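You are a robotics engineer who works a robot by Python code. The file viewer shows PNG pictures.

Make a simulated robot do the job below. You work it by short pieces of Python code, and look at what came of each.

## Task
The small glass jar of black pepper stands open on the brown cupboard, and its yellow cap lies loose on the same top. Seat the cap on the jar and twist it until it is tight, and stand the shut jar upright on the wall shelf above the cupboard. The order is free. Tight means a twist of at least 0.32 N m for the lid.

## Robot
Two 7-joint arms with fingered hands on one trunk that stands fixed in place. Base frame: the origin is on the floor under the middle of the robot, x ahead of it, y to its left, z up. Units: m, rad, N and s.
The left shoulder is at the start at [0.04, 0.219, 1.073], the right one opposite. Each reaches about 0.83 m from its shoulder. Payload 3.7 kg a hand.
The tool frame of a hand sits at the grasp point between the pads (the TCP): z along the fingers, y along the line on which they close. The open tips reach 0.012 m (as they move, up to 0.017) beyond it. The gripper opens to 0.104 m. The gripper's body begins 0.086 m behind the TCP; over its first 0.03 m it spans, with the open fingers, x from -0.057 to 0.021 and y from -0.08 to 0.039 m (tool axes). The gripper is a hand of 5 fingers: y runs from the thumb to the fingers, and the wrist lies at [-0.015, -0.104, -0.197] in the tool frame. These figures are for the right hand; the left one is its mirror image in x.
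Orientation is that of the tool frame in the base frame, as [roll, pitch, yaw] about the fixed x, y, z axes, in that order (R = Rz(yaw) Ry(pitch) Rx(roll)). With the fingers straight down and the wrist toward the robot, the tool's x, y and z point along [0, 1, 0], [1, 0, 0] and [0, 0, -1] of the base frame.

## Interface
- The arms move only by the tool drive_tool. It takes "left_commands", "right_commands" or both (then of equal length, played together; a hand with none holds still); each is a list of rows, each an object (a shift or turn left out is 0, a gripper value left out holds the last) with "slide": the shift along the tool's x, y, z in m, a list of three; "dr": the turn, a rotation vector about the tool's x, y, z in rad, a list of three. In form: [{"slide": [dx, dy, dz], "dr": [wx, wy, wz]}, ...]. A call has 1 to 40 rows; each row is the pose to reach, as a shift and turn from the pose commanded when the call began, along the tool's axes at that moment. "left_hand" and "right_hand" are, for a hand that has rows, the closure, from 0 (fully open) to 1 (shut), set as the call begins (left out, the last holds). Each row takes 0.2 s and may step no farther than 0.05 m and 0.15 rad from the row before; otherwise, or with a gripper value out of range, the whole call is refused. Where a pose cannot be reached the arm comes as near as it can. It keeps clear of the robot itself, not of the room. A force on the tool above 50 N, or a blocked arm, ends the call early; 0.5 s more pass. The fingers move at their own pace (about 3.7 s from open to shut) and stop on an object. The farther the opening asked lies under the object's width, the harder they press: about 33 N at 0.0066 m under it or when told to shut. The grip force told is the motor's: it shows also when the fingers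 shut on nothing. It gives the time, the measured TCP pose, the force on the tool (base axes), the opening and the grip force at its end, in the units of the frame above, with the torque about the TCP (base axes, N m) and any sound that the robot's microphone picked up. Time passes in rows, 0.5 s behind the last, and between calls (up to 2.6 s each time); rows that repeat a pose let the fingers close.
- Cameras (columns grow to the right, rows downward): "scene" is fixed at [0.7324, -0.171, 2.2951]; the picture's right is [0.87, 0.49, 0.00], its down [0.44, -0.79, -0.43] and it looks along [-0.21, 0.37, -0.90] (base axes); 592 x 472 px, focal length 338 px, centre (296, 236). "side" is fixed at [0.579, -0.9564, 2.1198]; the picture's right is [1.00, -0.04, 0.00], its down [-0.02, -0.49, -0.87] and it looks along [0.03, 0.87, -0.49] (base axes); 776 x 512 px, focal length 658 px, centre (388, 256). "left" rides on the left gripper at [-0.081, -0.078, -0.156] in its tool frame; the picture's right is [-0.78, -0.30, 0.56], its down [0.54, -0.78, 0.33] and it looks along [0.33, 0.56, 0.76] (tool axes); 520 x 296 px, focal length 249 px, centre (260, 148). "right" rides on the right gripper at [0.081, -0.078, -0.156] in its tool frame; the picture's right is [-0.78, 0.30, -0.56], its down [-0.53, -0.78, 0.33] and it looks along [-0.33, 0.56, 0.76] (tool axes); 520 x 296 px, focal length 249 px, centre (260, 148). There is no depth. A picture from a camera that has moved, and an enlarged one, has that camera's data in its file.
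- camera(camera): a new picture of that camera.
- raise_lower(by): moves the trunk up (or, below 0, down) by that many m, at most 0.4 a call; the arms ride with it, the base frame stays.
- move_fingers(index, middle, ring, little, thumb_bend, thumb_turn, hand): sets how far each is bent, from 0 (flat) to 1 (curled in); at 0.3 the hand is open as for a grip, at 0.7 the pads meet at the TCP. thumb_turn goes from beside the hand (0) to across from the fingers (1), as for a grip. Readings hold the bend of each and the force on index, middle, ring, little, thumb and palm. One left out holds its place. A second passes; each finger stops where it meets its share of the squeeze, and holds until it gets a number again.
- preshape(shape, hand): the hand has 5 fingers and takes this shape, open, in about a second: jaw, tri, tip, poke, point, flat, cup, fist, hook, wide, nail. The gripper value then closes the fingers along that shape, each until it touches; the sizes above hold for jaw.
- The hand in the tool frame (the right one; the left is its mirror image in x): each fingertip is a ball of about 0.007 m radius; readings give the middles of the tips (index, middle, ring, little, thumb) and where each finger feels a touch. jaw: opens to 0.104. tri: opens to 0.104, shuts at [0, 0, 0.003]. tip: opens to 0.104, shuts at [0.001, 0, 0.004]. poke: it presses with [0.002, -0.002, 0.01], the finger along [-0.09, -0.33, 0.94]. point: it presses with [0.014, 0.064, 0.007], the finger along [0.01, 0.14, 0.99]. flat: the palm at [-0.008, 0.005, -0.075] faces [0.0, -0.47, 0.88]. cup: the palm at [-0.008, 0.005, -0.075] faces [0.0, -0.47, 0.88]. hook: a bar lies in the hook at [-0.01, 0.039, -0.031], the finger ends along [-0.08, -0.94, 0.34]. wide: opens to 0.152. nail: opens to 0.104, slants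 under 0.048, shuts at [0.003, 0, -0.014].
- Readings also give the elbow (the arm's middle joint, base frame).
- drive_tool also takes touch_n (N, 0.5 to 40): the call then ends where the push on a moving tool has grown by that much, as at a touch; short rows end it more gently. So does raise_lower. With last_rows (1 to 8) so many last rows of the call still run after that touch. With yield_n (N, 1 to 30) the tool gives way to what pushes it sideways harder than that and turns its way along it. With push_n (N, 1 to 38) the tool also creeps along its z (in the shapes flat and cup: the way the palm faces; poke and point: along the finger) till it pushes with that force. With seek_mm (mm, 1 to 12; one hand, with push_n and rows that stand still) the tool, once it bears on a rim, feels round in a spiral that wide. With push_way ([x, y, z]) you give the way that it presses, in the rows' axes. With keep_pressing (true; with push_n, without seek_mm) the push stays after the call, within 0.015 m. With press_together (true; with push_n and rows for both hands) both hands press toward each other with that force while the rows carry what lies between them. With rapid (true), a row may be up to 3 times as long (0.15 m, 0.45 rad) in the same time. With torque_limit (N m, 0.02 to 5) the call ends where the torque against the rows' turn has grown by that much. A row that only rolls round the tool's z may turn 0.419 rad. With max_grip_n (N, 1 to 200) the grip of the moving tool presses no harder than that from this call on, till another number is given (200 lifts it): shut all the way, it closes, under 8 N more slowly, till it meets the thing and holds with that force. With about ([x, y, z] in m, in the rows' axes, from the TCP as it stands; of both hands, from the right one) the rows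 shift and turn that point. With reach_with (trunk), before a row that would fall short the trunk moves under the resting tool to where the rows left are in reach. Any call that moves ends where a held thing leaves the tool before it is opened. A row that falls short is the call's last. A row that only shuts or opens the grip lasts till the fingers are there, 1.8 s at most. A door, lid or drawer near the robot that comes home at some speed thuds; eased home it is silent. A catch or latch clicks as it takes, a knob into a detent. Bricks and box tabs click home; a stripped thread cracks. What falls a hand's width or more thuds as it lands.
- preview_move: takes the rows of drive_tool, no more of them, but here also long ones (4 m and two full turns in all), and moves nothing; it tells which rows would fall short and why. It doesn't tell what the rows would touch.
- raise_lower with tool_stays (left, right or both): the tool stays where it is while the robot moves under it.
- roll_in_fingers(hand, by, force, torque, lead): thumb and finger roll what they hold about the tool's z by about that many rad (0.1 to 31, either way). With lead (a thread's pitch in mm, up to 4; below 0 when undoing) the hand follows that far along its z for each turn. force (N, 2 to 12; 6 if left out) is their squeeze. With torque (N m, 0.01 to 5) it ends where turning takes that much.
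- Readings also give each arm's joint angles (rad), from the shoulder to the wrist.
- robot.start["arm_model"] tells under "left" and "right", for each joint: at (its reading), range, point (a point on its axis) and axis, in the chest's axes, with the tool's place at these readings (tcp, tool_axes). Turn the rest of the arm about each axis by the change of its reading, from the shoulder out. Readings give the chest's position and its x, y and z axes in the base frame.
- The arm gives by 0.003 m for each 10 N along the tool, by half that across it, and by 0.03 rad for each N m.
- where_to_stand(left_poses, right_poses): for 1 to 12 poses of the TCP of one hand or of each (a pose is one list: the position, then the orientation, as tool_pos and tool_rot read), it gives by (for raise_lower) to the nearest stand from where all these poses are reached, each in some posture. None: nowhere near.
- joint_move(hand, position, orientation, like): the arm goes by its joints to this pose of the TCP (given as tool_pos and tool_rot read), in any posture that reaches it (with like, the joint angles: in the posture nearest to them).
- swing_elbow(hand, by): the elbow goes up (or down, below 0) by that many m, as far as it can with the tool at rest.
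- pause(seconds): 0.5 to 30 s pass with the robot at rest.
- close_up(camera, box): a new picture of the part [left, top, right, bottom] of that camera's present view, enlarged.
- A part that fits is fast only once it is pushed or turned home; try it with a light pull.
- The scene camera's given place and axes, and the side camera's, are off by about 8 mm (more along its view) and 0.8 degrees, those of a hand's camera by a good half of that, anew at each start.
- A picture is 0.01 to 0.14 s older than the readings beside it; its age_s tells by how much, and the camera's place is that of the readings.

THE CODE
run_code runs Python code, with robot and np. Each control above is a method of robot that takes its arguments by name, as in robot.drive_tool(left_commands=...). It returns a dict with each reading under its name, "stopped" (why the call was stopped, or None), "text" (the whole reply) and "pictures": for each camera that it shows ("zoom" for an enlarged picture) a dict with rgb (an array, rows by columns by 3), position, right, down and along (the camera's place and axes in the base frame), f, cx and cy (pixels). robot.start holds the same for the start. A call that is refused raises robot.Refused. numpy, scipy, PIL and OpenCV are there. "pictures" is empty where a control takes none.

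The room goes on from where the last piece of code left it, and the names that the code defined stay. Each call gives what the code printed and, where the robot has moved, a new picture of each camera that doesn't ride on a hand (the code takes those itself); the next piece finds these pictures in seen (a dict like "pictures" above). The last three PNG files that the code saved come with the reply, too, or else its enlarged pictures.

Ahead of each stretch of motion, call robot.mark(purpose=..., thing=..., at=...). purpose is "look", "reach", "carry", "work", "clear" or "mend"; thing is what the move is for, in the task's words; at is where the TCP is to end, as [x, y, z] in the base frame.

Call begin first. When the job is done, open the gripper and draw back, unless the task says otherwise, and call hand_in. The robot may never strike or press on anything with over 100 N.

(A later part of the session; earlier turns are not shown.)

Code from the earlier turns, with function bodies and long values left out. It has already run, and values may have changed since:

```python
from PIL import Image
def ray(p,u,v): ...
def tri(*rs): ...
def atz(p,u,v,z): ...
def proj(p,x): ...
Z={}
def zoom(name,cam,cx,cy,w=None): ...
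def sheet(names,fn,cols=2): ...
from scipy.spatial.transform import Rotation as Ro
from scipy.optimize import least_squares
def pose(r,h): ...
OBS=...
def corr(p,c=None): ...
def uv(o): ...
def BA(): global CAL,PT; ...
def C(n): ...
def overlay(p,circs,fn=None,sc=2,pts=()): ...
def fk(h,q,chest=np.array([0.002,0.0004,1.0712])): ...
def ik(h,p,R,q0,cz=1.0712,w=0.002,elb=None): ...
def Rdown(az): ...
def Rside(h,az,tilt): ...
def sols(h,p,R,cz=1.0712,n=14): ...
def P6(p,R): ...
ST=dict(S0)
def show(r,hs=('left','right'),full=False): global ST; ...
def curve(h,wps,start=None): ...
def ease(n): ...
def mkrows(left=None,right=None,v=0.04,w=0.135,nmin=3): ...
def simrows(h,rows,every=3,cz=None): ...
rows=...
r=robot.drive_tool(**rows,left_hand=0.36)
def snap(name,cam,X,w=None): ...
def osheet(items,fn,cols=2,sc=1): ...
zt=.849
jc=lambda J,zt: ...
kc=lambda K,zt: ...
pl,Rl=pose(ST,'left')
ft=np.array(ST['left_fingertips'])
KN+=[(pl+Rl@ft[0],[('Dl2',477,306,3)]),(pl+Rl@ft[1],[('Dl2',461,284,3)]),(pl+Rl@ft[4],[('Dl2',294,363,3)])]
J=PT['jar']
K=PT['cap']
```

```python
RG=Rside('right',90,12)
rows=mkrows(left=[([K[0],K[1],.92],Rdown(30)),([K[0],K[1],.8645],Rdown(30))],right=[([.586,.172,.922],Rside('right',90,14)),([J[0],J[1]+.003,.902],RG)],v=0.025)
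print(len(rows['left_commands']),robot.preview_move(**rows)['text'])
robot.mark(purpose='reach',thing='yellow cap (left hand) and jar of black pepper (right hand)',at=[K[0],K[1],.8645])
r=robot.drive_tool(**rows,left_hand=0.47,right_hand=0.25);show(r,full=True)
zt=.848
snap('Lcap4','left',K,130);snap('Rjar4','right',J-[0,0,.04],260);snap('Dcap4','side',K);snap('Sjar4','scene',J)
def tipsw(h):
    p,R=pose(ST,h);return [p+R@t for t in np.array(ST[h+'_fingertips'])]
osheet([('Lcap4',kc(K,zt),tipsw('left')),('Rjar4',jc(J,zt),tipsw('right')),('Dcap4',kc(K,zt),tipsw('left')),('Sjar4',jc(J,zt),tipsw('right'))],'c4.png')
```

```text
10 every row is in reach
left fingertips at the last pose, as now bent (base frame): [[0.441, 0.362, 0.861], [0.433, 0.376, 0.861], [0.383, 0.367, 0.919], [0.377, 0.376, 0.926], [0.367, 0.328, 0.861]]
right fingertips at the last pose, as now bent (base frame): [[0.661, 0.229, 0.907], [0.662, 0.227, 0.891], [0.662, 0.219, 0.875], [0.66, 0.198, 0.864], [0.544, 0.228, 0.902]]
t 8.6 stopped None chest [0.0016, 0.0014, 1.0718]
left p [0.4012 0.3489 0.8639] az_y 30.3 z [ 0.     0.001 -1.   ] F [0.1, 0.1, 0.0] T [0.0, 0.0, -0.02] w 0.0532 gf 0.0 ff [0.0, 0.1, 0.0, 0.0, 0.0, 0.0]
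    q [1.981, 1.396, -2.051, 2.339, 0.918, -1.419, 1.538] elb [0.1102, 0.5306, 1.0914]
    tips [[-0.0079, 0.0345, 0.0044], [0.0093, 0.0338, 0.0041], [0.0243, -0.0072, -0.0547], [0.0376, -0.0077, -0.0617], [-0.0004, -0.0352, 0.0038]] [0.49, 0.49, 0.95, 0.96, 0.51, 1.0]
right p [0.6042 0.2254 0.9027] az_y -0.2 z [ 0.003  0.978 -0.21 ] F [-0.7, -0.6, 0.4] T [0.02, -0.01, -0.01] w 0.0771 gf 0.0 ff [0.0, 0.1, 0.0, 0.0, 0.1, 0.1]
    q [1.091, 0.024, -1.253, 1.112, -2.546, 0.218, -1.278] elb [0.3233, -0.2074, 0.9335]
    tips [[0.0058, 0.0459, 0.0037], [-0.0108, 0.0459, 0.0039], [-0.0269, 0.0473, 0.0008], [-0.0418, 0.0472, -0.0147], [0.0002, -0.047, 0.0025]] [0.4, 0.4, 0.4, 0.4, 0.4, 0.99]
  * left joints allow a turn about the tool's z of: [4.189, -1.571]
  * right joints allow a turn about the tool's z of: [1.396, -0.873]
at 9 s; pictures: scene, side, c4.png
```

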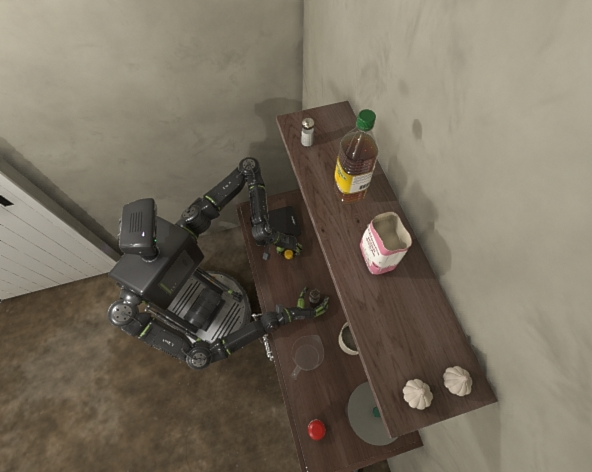

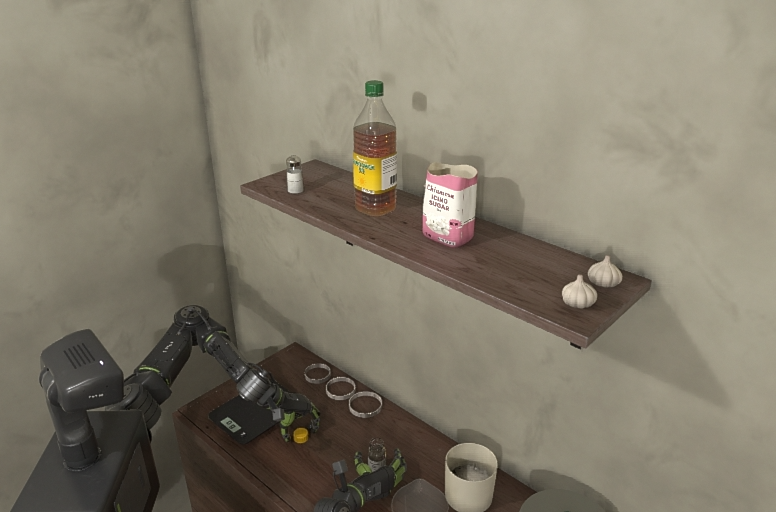

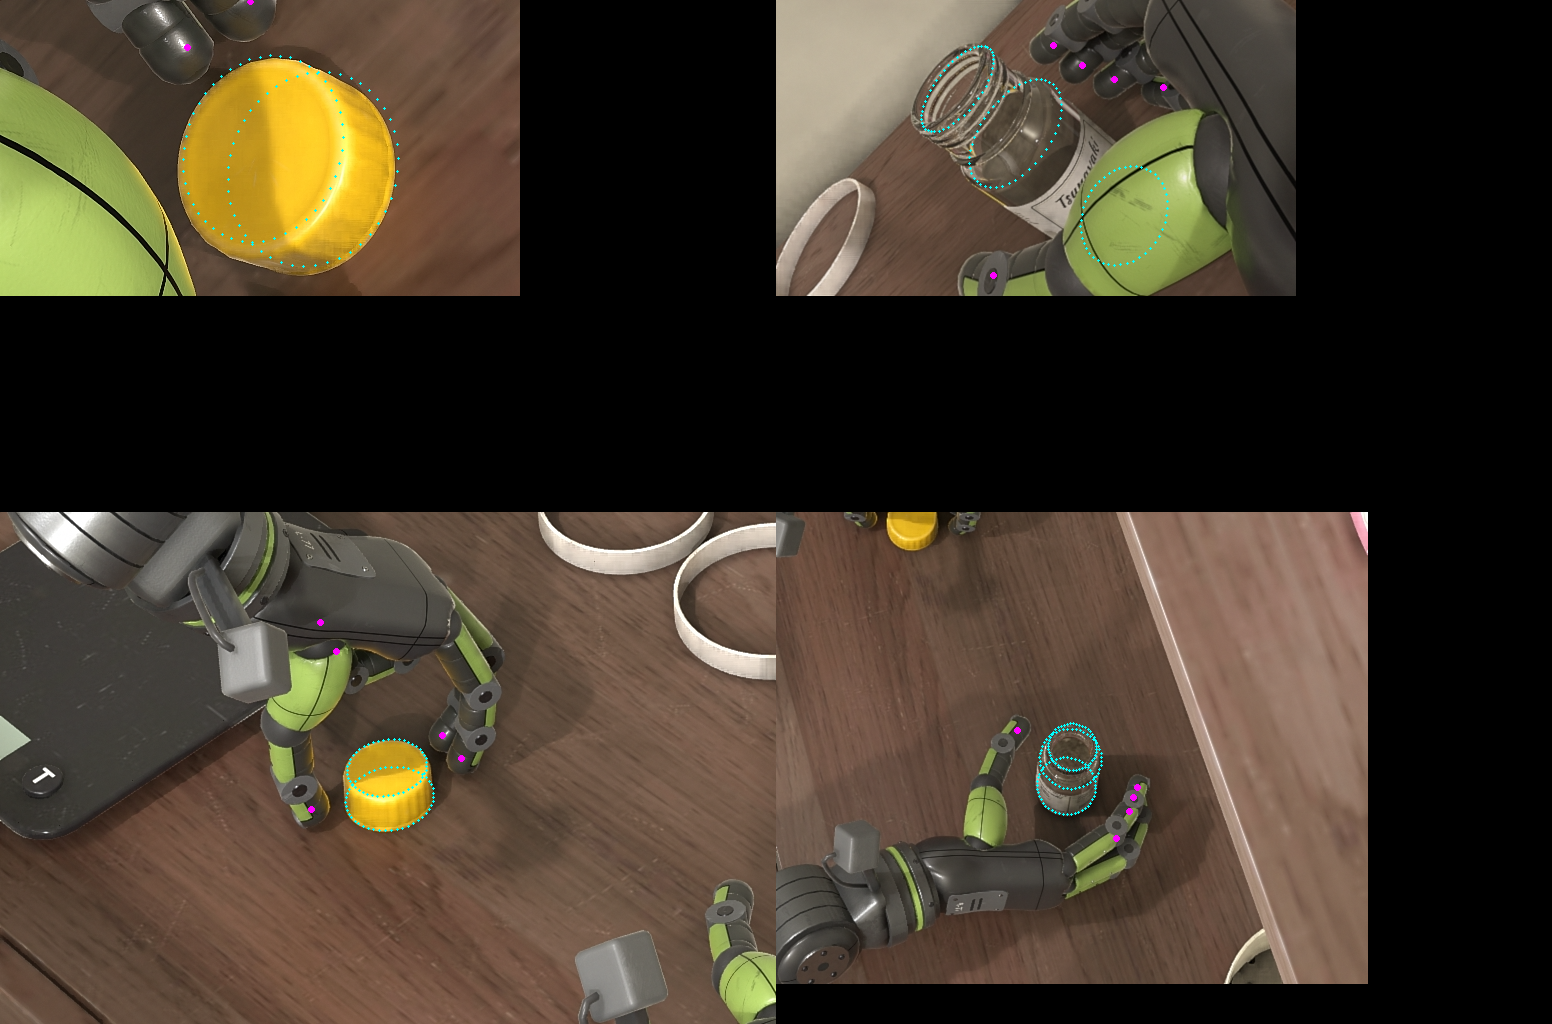

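```python
Z['Lcap4']['off']=(0,0);Z['Rjar4']['off']=(776,0)
OBS['cap'].append(('Lcap4',262,157,5));OBS['jar'].append(('Rjar4',954,88,3))
import io,contextlib
with contextlib.redirect_stdout(io.StringIO()):BA()
J=PT['jar'];K=PT['cap'];print(J,K)
def row(h,p,R):
    p0,R0=pose(ST,h);return {'slide':(R0.T@(np.array(p)-p0)).tolist(),'dr':Ro.from_matrix(R0.T@R).as_rotvec().tolist()}
robot.mark(purpose='reach',thing='yellow cap (left hand) and jar of black pepper (right hand)',at=[K[0],K[1],.8625])
r=robot.drive_tool(left_commands=[row('left',[K[0],K[1],.8625],Rdown(30))]*7,right_commands=[row('right',[J[0],J[1]+.003,.901],RG)]*7,left_hand=1,right_hand=1,max_grip_n=15);show(r,full=True)
snap('Lcap5','left',K,130);snap('Rjar5','right',J-[0,0,.03],200);snap('Dcap5','side',K);snap('Djar5','side',J)
osheet([('Lcap5',kc(K,zt),tipsw('left')),('Rjar5',jc(J,zt),tipsw('right')),('Dcap5',kc(K,zt),tipsw('left')),('Djar5',jc(J,zt),tipsw('right'))],'c5.png')
```

```text
[0.6011 0.2227 0.9469] [0.4028 0.3488 0.8653]
t 10.5 stopped None chest [0.0016, 0.0013, 1.0718]
left p [0.4033 0.3484 0.8633] az_y 30.3 z [-0.001  0.003 -1.   ] F [-0.1, 0.2, 1.4] T [0.02, -0.01, -0.01] w 0.0316 gf 11.7 ff [5.2, 4.4, 0.0, 0.1, 9.5, 0.1]
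    q [1.976, 1.389, -2.051, 2.332, 0.916, -1.415, 1.541] elb [0.1131, 0.5268, 1.0939]
    tips [[-0.0088, 0.0233, 0.0035], [0.0093, 0.0211, 0.0036], [0.0248, -0.0078, -0.0614], [0.036, -0.0071, -0.0672], [0.0001, -0.025, 0.003]] [0.57, 0.6, 0.99, 1.0, 0.57, 1.0]
right p [0.601  0.227  0.9001] az_y -0.2 z [ 0.003  0.978 -0.21 ] F [0.0, 0.1, 0.5] T [0.02, -0.03, -0.01] w 0.0343 gf 11.1 ff [0.1, 1.2, 0.4, 0.1, 1.4, 0.0]
    q [1.075, 0.026, -1.241, 1.124, -2.562, 0.225, -1.279] elb [0.3242, -0.2084, 0.928]
    tips [[0.006, 0.0214, 0.0042], [-0.0109, 0.0215, 0.004], [-0.0276, 0.0239, 0.0009], [-0.0431, 0.0195, -0.011], [0.0, -0.0303, 0.0036]] [0.58, 0.58, 0.57, 0.62, 0.54, 1.0]
  * left_mean force: [-0.09, -0.13, 0.02]
  * left_touch: [[-0.0069, 0.0179, 0.004], [0.0056, 0.0168, 0.0046], -, -, [0.0006, -0.0186, 0.0038]]
  * right_mean force: [0.31, 0.01, -0.22]
  * right_touch: [-, [-0.0109, 0.0163, 0.002], [-0.0267, 0.0179, 0.0009], -, [0.0004, -0.0235, 0.0016]]
  * left joints allow a turn about the tool's z of: [4.189, -1.571]
  * right joints allow a turn about the tool's z of: [1.571, -0.873]
at 10 s; pictures: scene, side, c5.png
```

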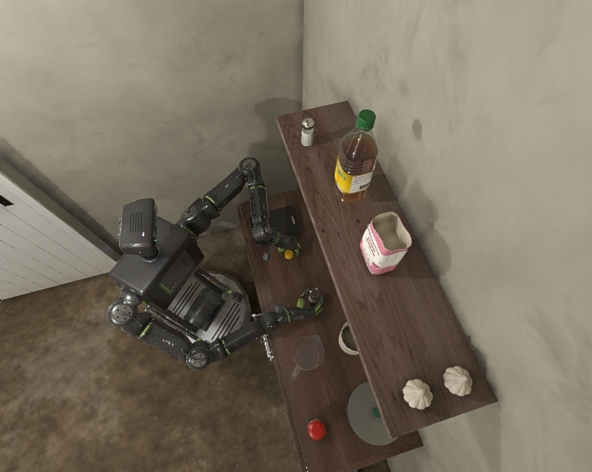

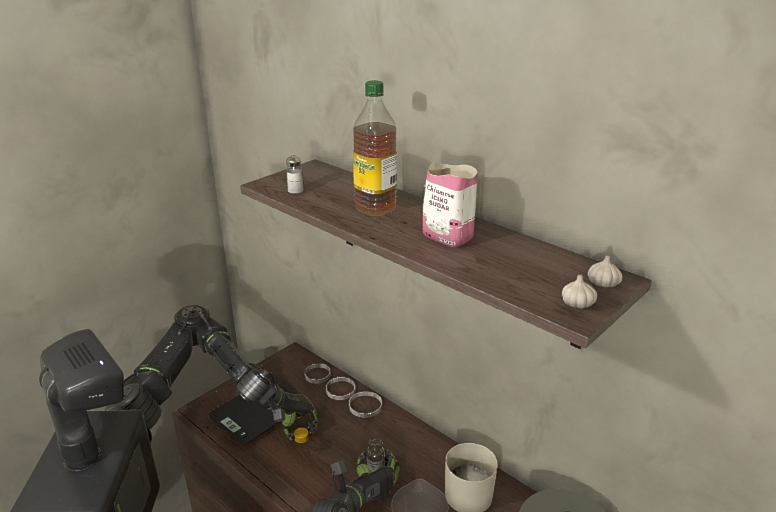

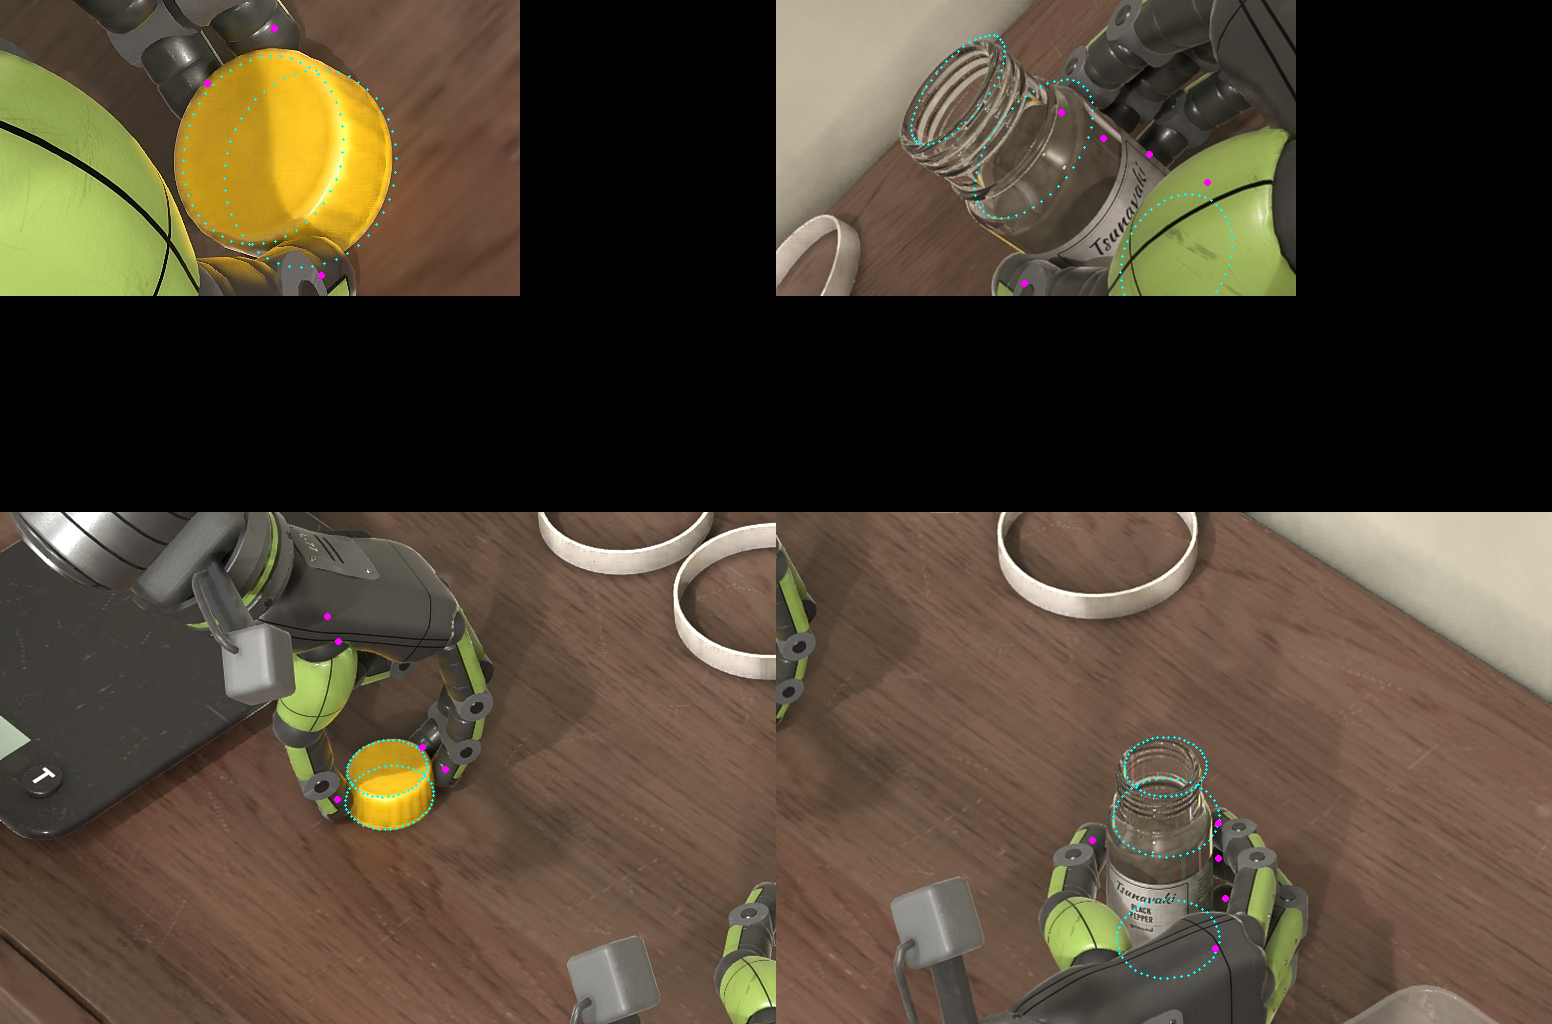

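```python
pl,Rl=pose(ST,'left');capax_t=Rl.T@np.array([0,0,1.]);print(capax_t)
rows=mkrows(left=[([K[0]+.004,K[1]-.002,.905],Rdown(32)),([.51,.28,.985],Rdown(50)),([.597,.2227,.975],Rdown(65))],v=0.03)
n=len(rows['left_commands']);print(n,robot.preview_move(**rows)['text'])
robot.mark(purpose='carry',thing='yellow cap',at=[.597,.2227,.96])
r=robot.drive_tool(**rows,right_commands=[{'slide':[0,0,0]}]*n,max_grip_n=26);show(r,full=True)
pl,Rl=pose(ST,'left');Jn=J+[-.003,0,0]
snap('L6','left',pl-[0,0,.02],170);snap('R6','right',J+[0,0,.005],170);snap('D6','side',J);snap('S6','scene',J)
capc=lambda:[(pose(ST,'left')[0]+[0,0,.002],.0175),(pose(ST,'left')[0]-[0,0,.0165],.0195)]
osheet([('L6',jc(Jn,zt)+capc(),()),('R6',jc(Jn,zt)+capc(),())],'c6.png',1,2)
osheet([('D6',jc(Jn,zt)+capc(),()),('S6',jc(Jn,zt)+capc(),())],'d6.png',2,1)
```

```text
[ 0.003   0.0006 -1.    ]
17 every row is in reach
left fingertips at the last pose, as now bent (base frame): [[0.615, 0.239, 0.972], [0.597, 0.245, 0.972], [0.571, 0.227, 1.037], [0.561, 0.232, 1.043], [0.586, 0.2, 0.973]]
t 14.4 stopped None chest [0.003, 0.001, 1.0728]
left p [0.5955 0.2223 0.9764] az_y 64.8 z [ 0.005 -0.004 -1.   ] F [1.3, -0.2, 0.6] T [-0.01, 0.0, 0.02] w 0.0278 gf 25.9 ff [13.7, 15.5, 0.0, 0.0, 25.4, 0.1]
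    q [1.944, 0.424, -1.862, 1.288, 1.321, -1.761, 1.892] elb [0.3189, 0.3321, 1.1772]
    tips [[-0.0088, 0.0233, 0.0035], [0.009, 0.0199, 0.0047], [0.0257, -0.004, -0.0663], [0.0374, -0.0053, -0.0706], [0.0, -0.0221, 0.0028]] [0.58, 0.6, 1.0, 1.0, 0.57, 1.0]
right p [0.601  0.2271 0.9002] az_y -0.2 z [ 0.003  0.978 -0.21 ] F [-0.2, 0.6, 1.2] T [-0.01, 0.0, 0.0] w 0.0285 gf 25.8 ff [12.1, 6.8, 4.1, 1.9, 24.6, 0.1]
    q [1.072, 0.024, -1.236, 1.129, -2.569, 0.232, -1.278] elb [0.3214, -0.2079, 0.9292]
    tips [[0.0071, 0.02, 0.0043], [-0.0109, 0.0215, 0.004], [-0.0273, 0.0233, -0.0004], [-0.0419, 0.0184, -0.012], [0.0013, -0.0241, 0.002]] [0.6, 0.59, 0.58, 0.64, 0.55, 1.0]
  * left_touch: [[-0.007, 0.0183, 0.0039], [0.0064, 0.0173, 0.0042], -, -, [-0.0003, -0.0193, 0.0032]]
  * right_touch: [[0.0075, 0.0157, 0.0019], [-0.0106, 0.0175, 0.0016], [-0.0267, 0.0183, 0.0001], [-0.0421, 0.0139, -0.0104], [0.0, -0.0219, -0.0009]]
  * left joints allow a turn about the tool's z of: [2.793, -0.873]
  * right joints allow a turn about the tool's z of: [1.571, -0.873]
at 14 s; pictures: scene, side, c6.png, d6.png
```

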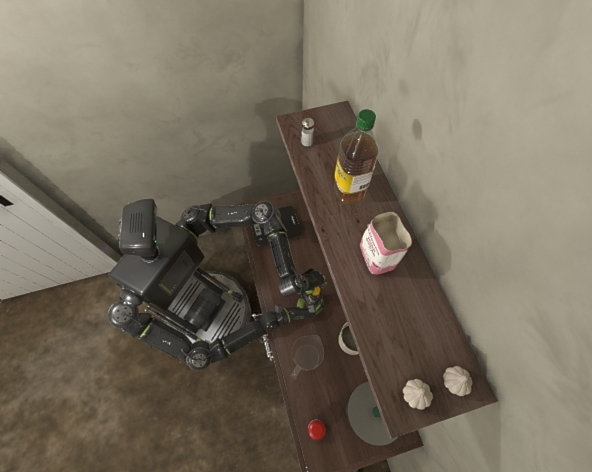

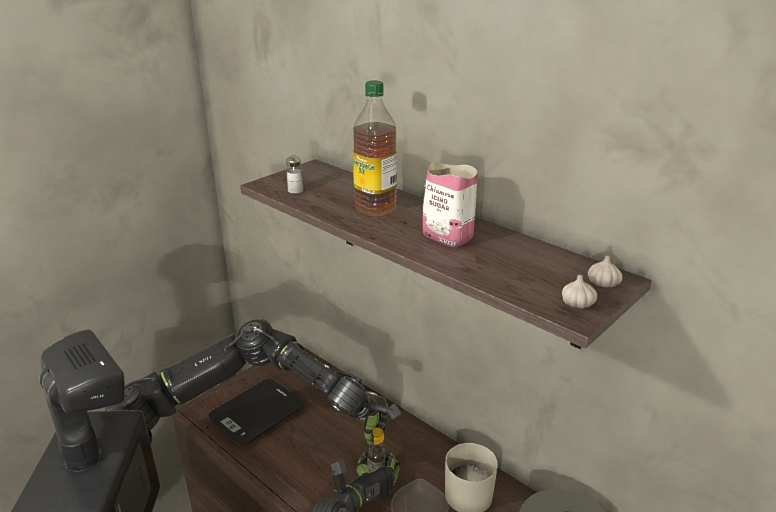

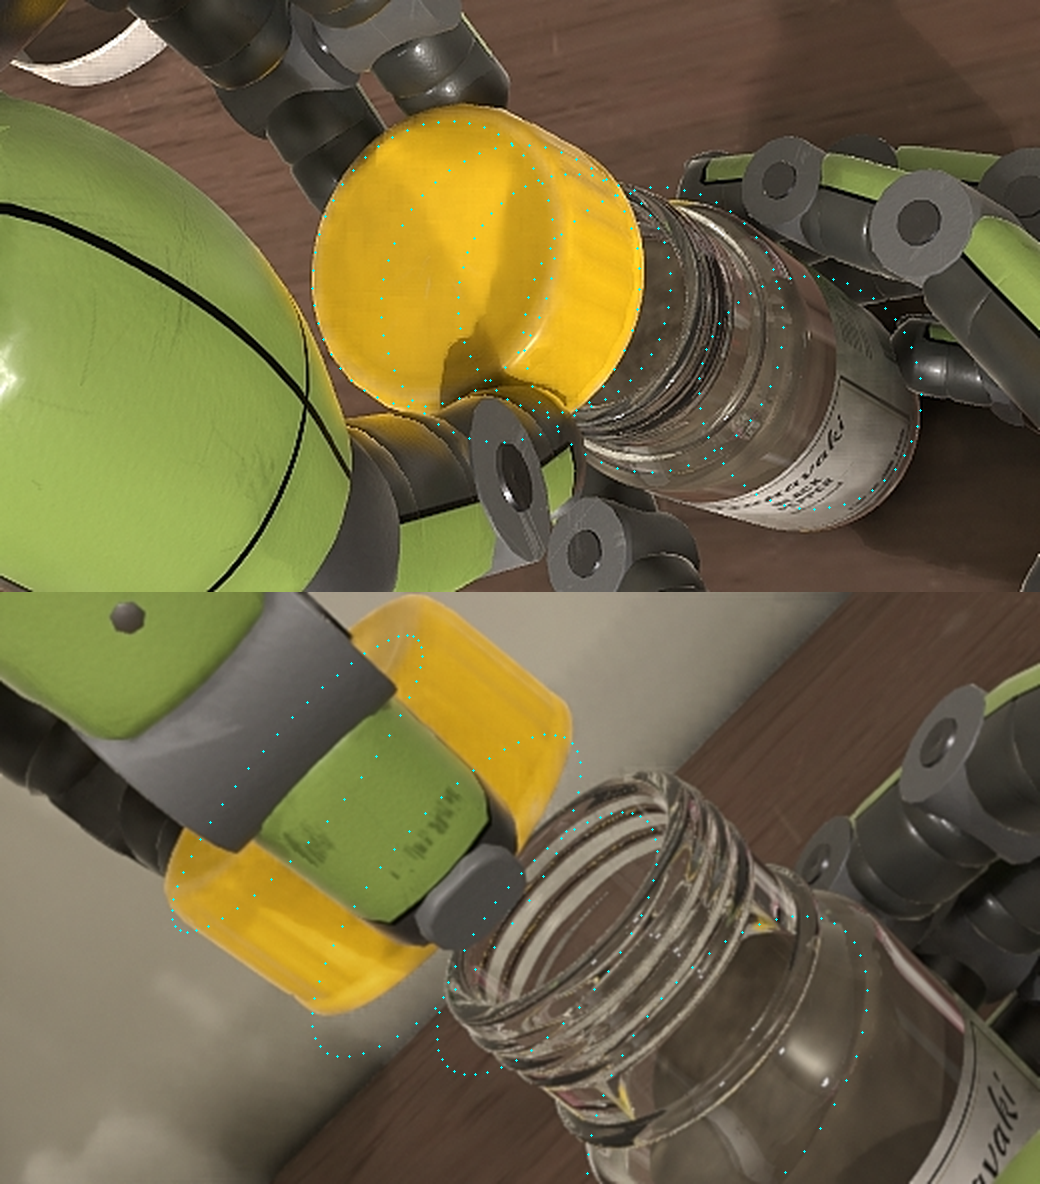

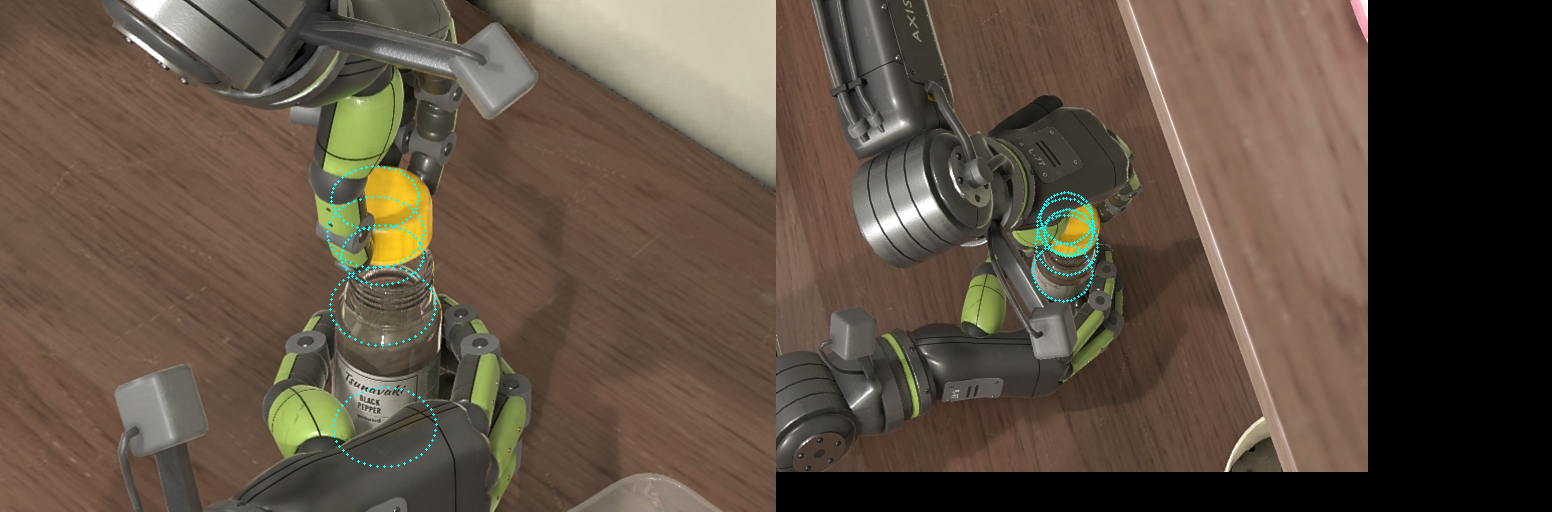

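```python
def big(n,sc=3,box=None):
    im=Image.fromarray(Z[n]['rgb'])
    if box: im=im.crop(box)
    im.resize((im.width*sc,im.height*sc),Image.LANCZOS).save(n+'_big.png')
big('R6');big('L6');big('D6',4,(260,150,520,450))
```

```text
at 14 s; pictures: R6_big.png, L6_big.png, D6_big.png
```

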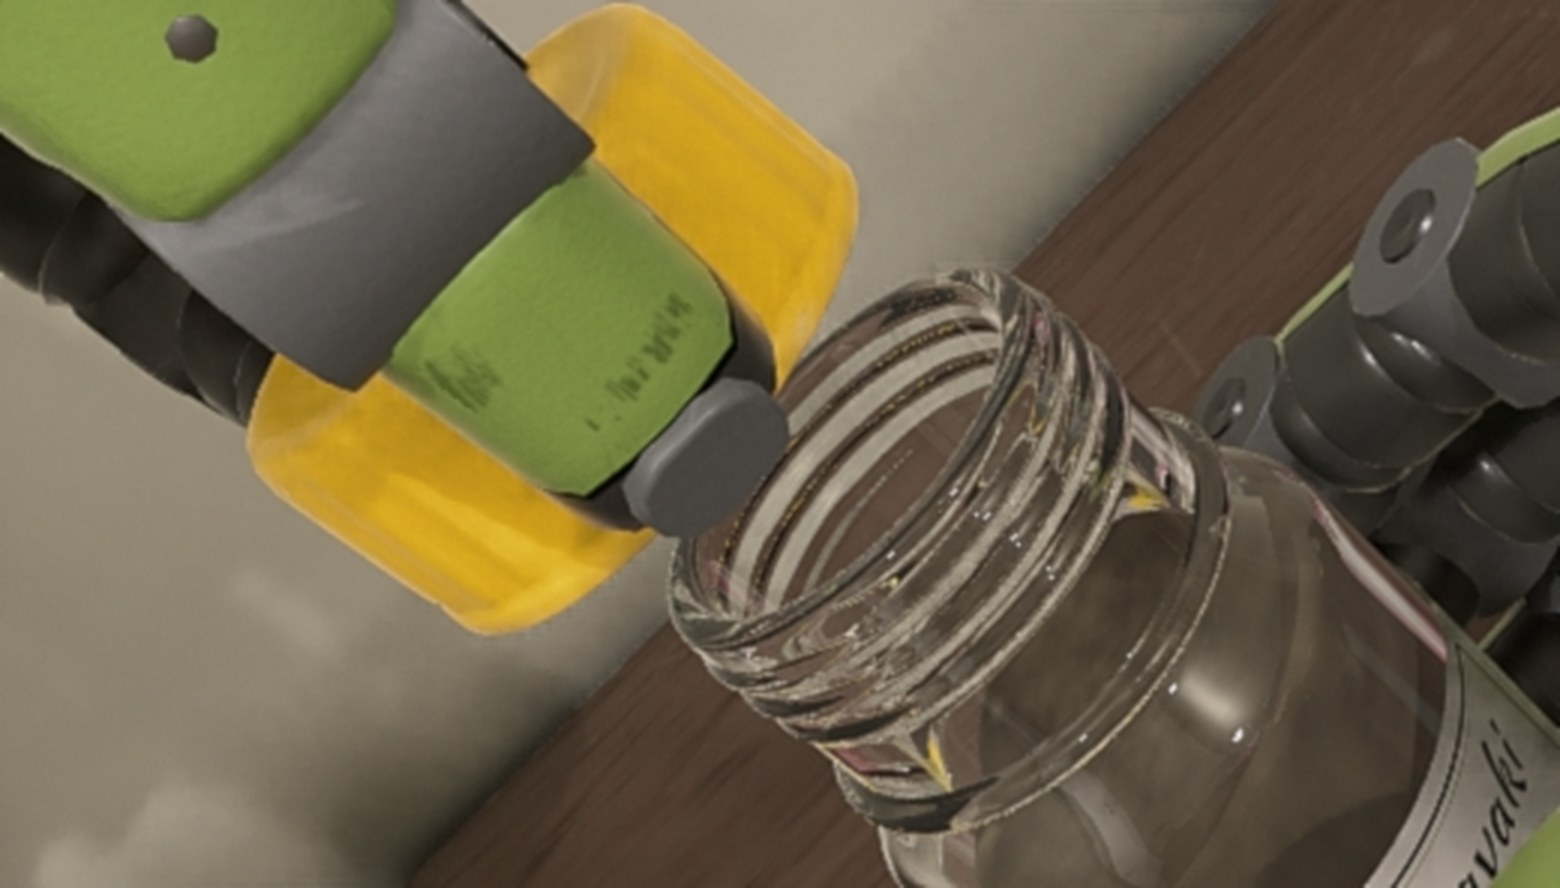

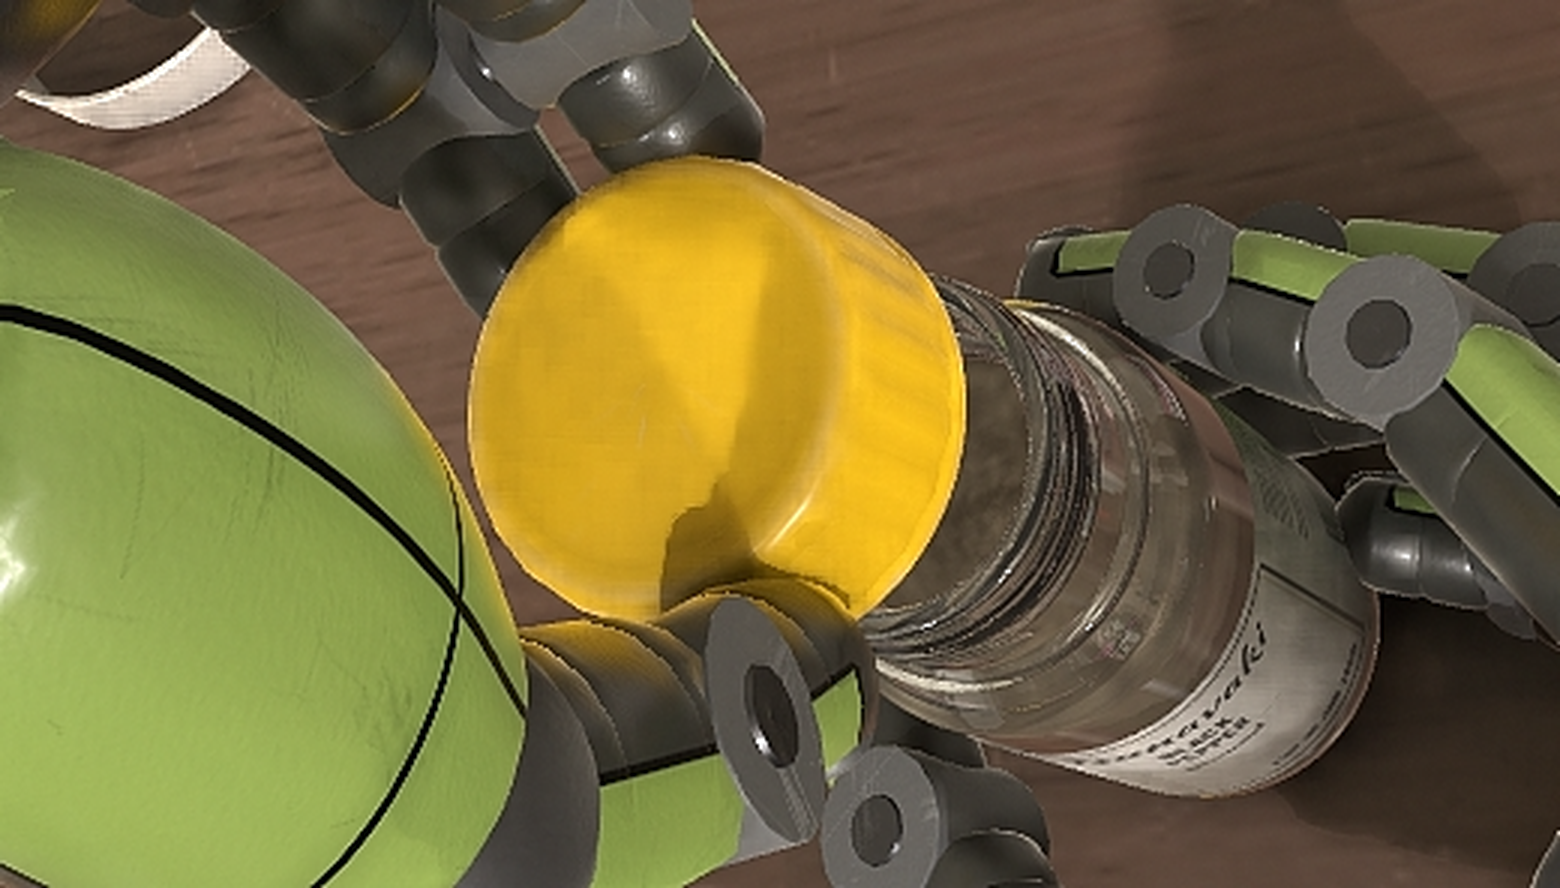

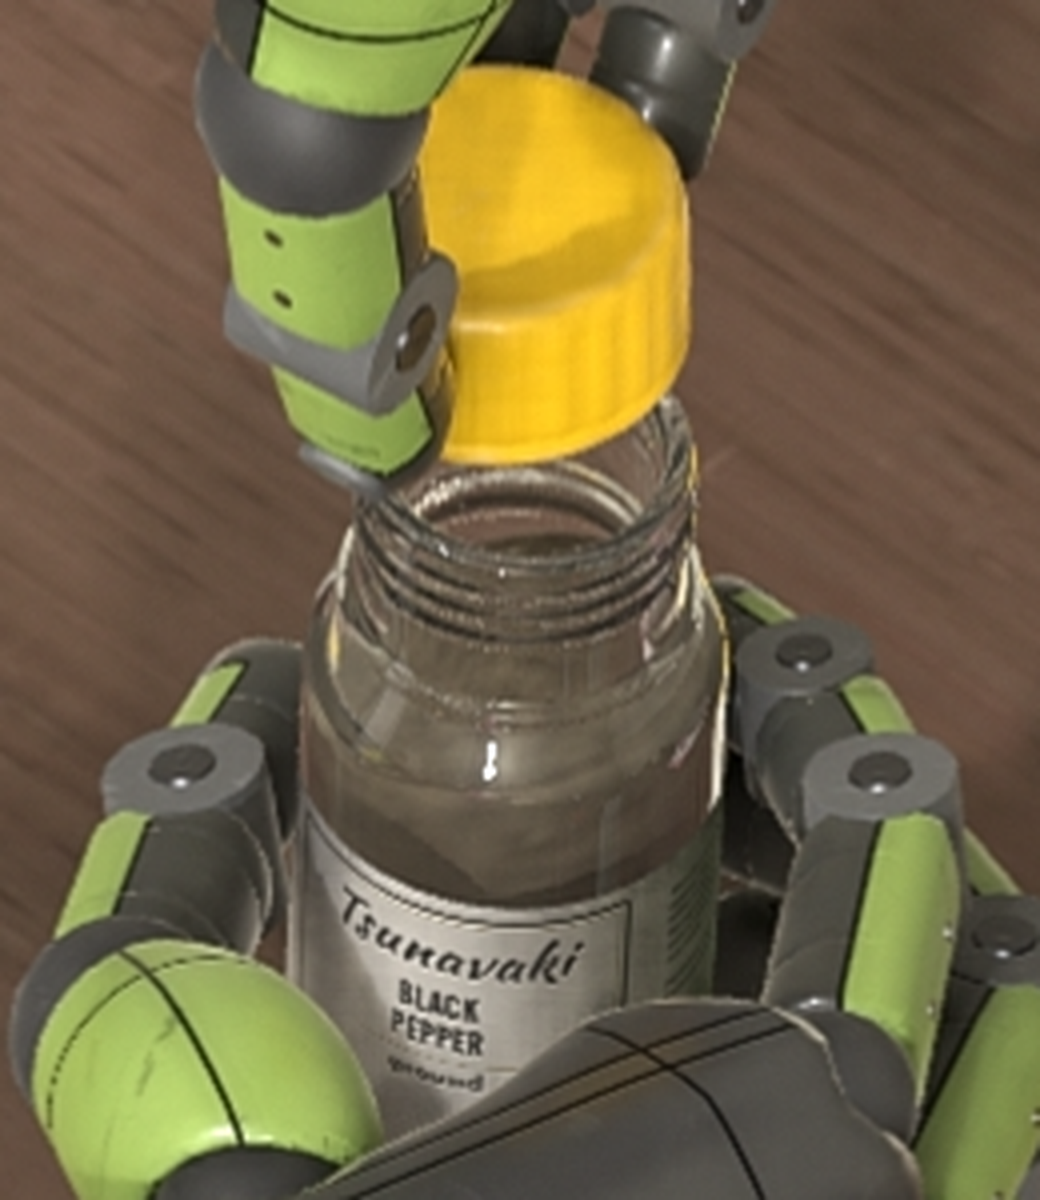

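```python
from scipy.spatial import ConvexHull
TH=np.linspace(0,2*np.pi,180,endpoint=False)
def projN(p,X):
    q=X-p['position'];z=q@p['along'];return np.c_[p['cx']+p['f']*(q@p['right'])/z,p['cy']+p['f']*(q@p['down'])/z]
def frame(t): return Ro.from_rotvec([-t[1],t[0],0]).as_matrix()   # axis leans by t toward x,y
def circ(c,M,r,h): return c+(np.c_[r*np.cos(TH),r*np.sin(TH),np.full_like(TH,h)])@M.T
def d_hull(P,U):
    H=ConvexHull(P).equations;return (U@H[:,:2].T+H[:,2]).max(1)
def fitpair(views,caps,jars,x0,fixshape=None):
    vs=list(views)
    sh0=np.array([.0195,.0195,.0165,.014,.0213,-.042,-.095]) if fixshape is None else fixshape
    ss=np.array([.0004,.001,.0005,.001,.0003,.002,.002])*(1 if fixshape is None else .2)
    def res(x):
        cb,ct,jt,jtilt=x[0:3],x[3:5],x[5:8],x[8:10];sh=x[10:17];rc,hc,ro,ri,rb,hl,hb=sh
        Mc,Mj=frame(ct),frame(jtilt);r=list((sh-sh0)/ss)
        for i,n in enumerate(vs):
            p=C(n);dd=x[17+3*i:20+3*i];p['position']=p['position']+dd;r+=list(dd/.001)
            sc,off,sg=views[n];f=lambda U:np.array(U,float)/sc+off
            if n in caps:
                X=np.vstack([circ(cb,Mc,rc,.0003),circ(cb,Mc,rc,.0015),circ(cb,Mc,rc-.0003,hc-.002),circ(cb,Mc,rc-.0009,hc-.0006),circ(cb,Mc,rc-.0023,hc)])
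                r+=list(d_hull(projN(p,X),f(caps[n]))/sg)
            for k,U in jars.get(n,{}).items():
                X={'ro':lambda:np.vstack([circ(jt,Mj,ro,-.001),circ(jt,Mj,ro-.0008,0)]),'ri':lambda:circ(jt,Mj,ri,0),'body':lambda:np.vstack([circ(jt,Mj,rb,.02),circ(jt,Mj,rb,-.13)]),'label':lambda:circ(jt,Mj,rb,hl),'base':lambda:circ(jt,Mj,rb,hb)}[k]()
                r+=list(d_hull(projN(p,X),f(U))/sg)
        return np.array(r)
    s=least_squares(res,np.r_[x0,sh0,np.zeros(3*len(vs))],x_scale=.001,loss='soft_l1',diff_step=None)
    x=s.x;cov=np.linalg.pinv(s.jac.T@s.jac);sd=np.sqrt(np.diag(cov))
    print('cost',s.cost,len(s.fun));print('cap bottom',x[:3],'tilt deg',np.degrees(x[3:5]),np.degrees(sd[3:5]));print('jar top',x[5:8],'tilt deg',np.degrees(x[8:10]),np.degrees(sd[8:10]));print('shape',x[10:17],'cam',x[17:])
    return x
views={'R6':(3,(0,0),1.),'L6':(3,(0,0),1.),'D6':(4,(260,150),.7)}
caps={'R6':[(530,55),(570,23),(620,3),(660,18),(750,85),(830,152),(855,185),(857,230),(835,295),(800,355),(640,550),(590,595),(540,625),(490,634),(440,607),(350,545),(270,487),(248,440),(257,395)],
'L6':[(700,156),(760,168),(850,213),(910,255),(950,320),(965,400),(955,480),(920,560),(870,612),(600,614),(520,563),(480,490),(468,410),(480,330),(520,255),(600,185)],
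'D6':[(480,64),(560,72),(620,100),(670,150),(690,210),(691,320),(670,385),(620,435),(560,460),(490,465)]}
jars={'R6':{'ro':[(790,378),(840,325),(900,285),(960,267),(1010,275),(680,545),(668,590),(680,635)],'ri':[(1000,330),(985,400),(940,475),(870,545),(790,600),(740,617)],'body':[(1340,510),(1450,620),(1555,722)],'label':[(1447,660),(1435,760),(1370,885)]},
'L6':{'ri':[(985,335),(1020,390),(1028,450),(1015,520),(975,575),(920,603)],'body':[(1000,745),(1150,788),(1230,408),(1320,485)],'label':[(1235,440),(1255,530),(1235,620),(1170,715),(1060,755)],'base':[(1379,630),(1355,715),(1300,772),(1230,797)]},
'D6':{'ri':[(420,520),(470,548),(540,556),(610,538),(660,490)],'ro':[(675,400),(695,450)],'body':[(301,700),(292,900),(288,970),(727,680),(720,850),(714,990)],'label':[(305,800),(360,860),(440,897),(530,906),(620,886),(700,830)]}}
X6=fitpair(views,caps,jars,np.r_[pl-[0,0,.0165],0,0,J,0,0])
print('tcp',pl,'cap in tool (L cam)',Rl.T@(X6[:3]-X6[20:23]-pl),Rl.T@frame(X6[3:5])[:,2])
```

```text
cost 22.48315870625573 119
cap bottom [0.5978 0.2208 0.9621] tilt deg [0.8897 1.2247] [0.488  0.8821]
jar top [0.6006 0.2167 0.9499] tilt deg [ 2.643  -1.8893] [0.1299 0.2752]
shape [ 0.0194  0.0184  0.0169  0.0142  0.0217 -0.0423 -0.095 ] cam [ 0.0001 -0.0002 -0.0007  0.0009 -0.0003  0.0002 -0.0011  0.0006  0.0004]
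tcp [0.5955 0.2223 0.9764] cap in tool (L cam) [-0.0017 -0.0005  0.0145] [-0.0109  0.0244 -0.9996]
at 14 s; pictures: none, as the robot has not moved
```

```python
def xform(h,c,Rw,c2):
    p,R=pose(ST,h);return np.array(c2)+Rw@(p-c),Rw@R
Mj=frame(X6[8:10]);base=X6[5:8]-.099*Mj[:,2];print(base)
Jt=np.array([base[0],base[1],.9477])
tr=xform('right',X6[5:8],Mj.T,Jt)
tl=xform('left',X6[:3],frame(X6[3:5]*.7).T,Jt+[0,0,.005])
rows=mkrows(left=[tl],right=[tr],nmin=4)
robot.mark(purpose='carry',thing='yellow cap',at=tl[0].tolist())
r=robot.drive_tool(**rows);show(r,full=True)
pl,Rl=pose(ST,'left')
snap('L7','left',pl-[0,0,.02],170);snap('R7','right',Jt+[0,0,-.005],170);snap('D7','side',J)
big('R7');big('L7');big('D7',4,(260,150,520,450))
```

```text
[0.596  0.2199 0.8511]
t 15.7 stopped None chest [0.0029, 0.0013, 1.0728]
left p [0.594  0.2228 0.9659] az_y 64.9 z [ 0.009  0.008 -1.   ] F [1.6, -0.4, 0.4] T [0.0, 0.02, -0.01] w 0.0278 gf 25.7 ff [13.7, 15.5, 0.0, 0.1, 25.5, 0.1]
    q [1.93, 0.428, -1.869, 1.309, 1.306, -1.756, 1.913] elb [0.3139, 0.3323, 1.1714]
    tips [[-0.0088, 0.0233, 0.0035], [0.009, 0.0199, 0.0047], [0.0257, -0.004, -0.0663], [0.0374, -0.0053, -0.0706], [0.0, -0.0221, 0.0028]] [0.58, 0.6, 1.0, 1.0, 0.57, 1.0]
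right p [0.5971 0.2263 0.9007] az_y 0.0 z [ 0.013  0.972 -0.234] F [1.5, 1.7, 3.0] T [-0.06, -0.03, 0.03] w 0.0289 gf 26.4 ff [13.7, 7.2, 3.9, 2.4, 24.3, 0.0]
    q [1.052, 0.028, -1.216, 1.15, -2.632, 0.239, -1.302] elb [0.318, -0.2103, 0.923]
    tips [[0.005, 0.0196, 0.0044], [-0.0109, 0.0215, 0.004], [-0.0273, 0.0233, -0.0004], [-0.0419, 0.0184, -0.012], [0.0013, -0.0241, 0.002]] [0.6, 0.59, 0.58, 0.63, 0.55, 1.0]
  * left_touch: [[-0.0068, 0.0188, 0.0047], [0.0069, 0.0172, 0.0044], -, -, [0.0002, -0.0186, 0.0029]]
  * right_touch: [[0.0051, 0.0167, 0.0019], [-0.0106, 0.0182, 0.0024], [-0.0271, 0.0179, 0.0006], [-0.0409, 0.0144, -0.0102], [-0.0003, -0.0218, -0.0016]]
  * left joints allow a turn about the tool's z of: [2.967, -0.873]
  * right joints allow a turn about the tool's z of: [1.571, -1.047]
at 16 s; pictures: scene, side, R7_big.png, L7_big.png, D7_big.png
```

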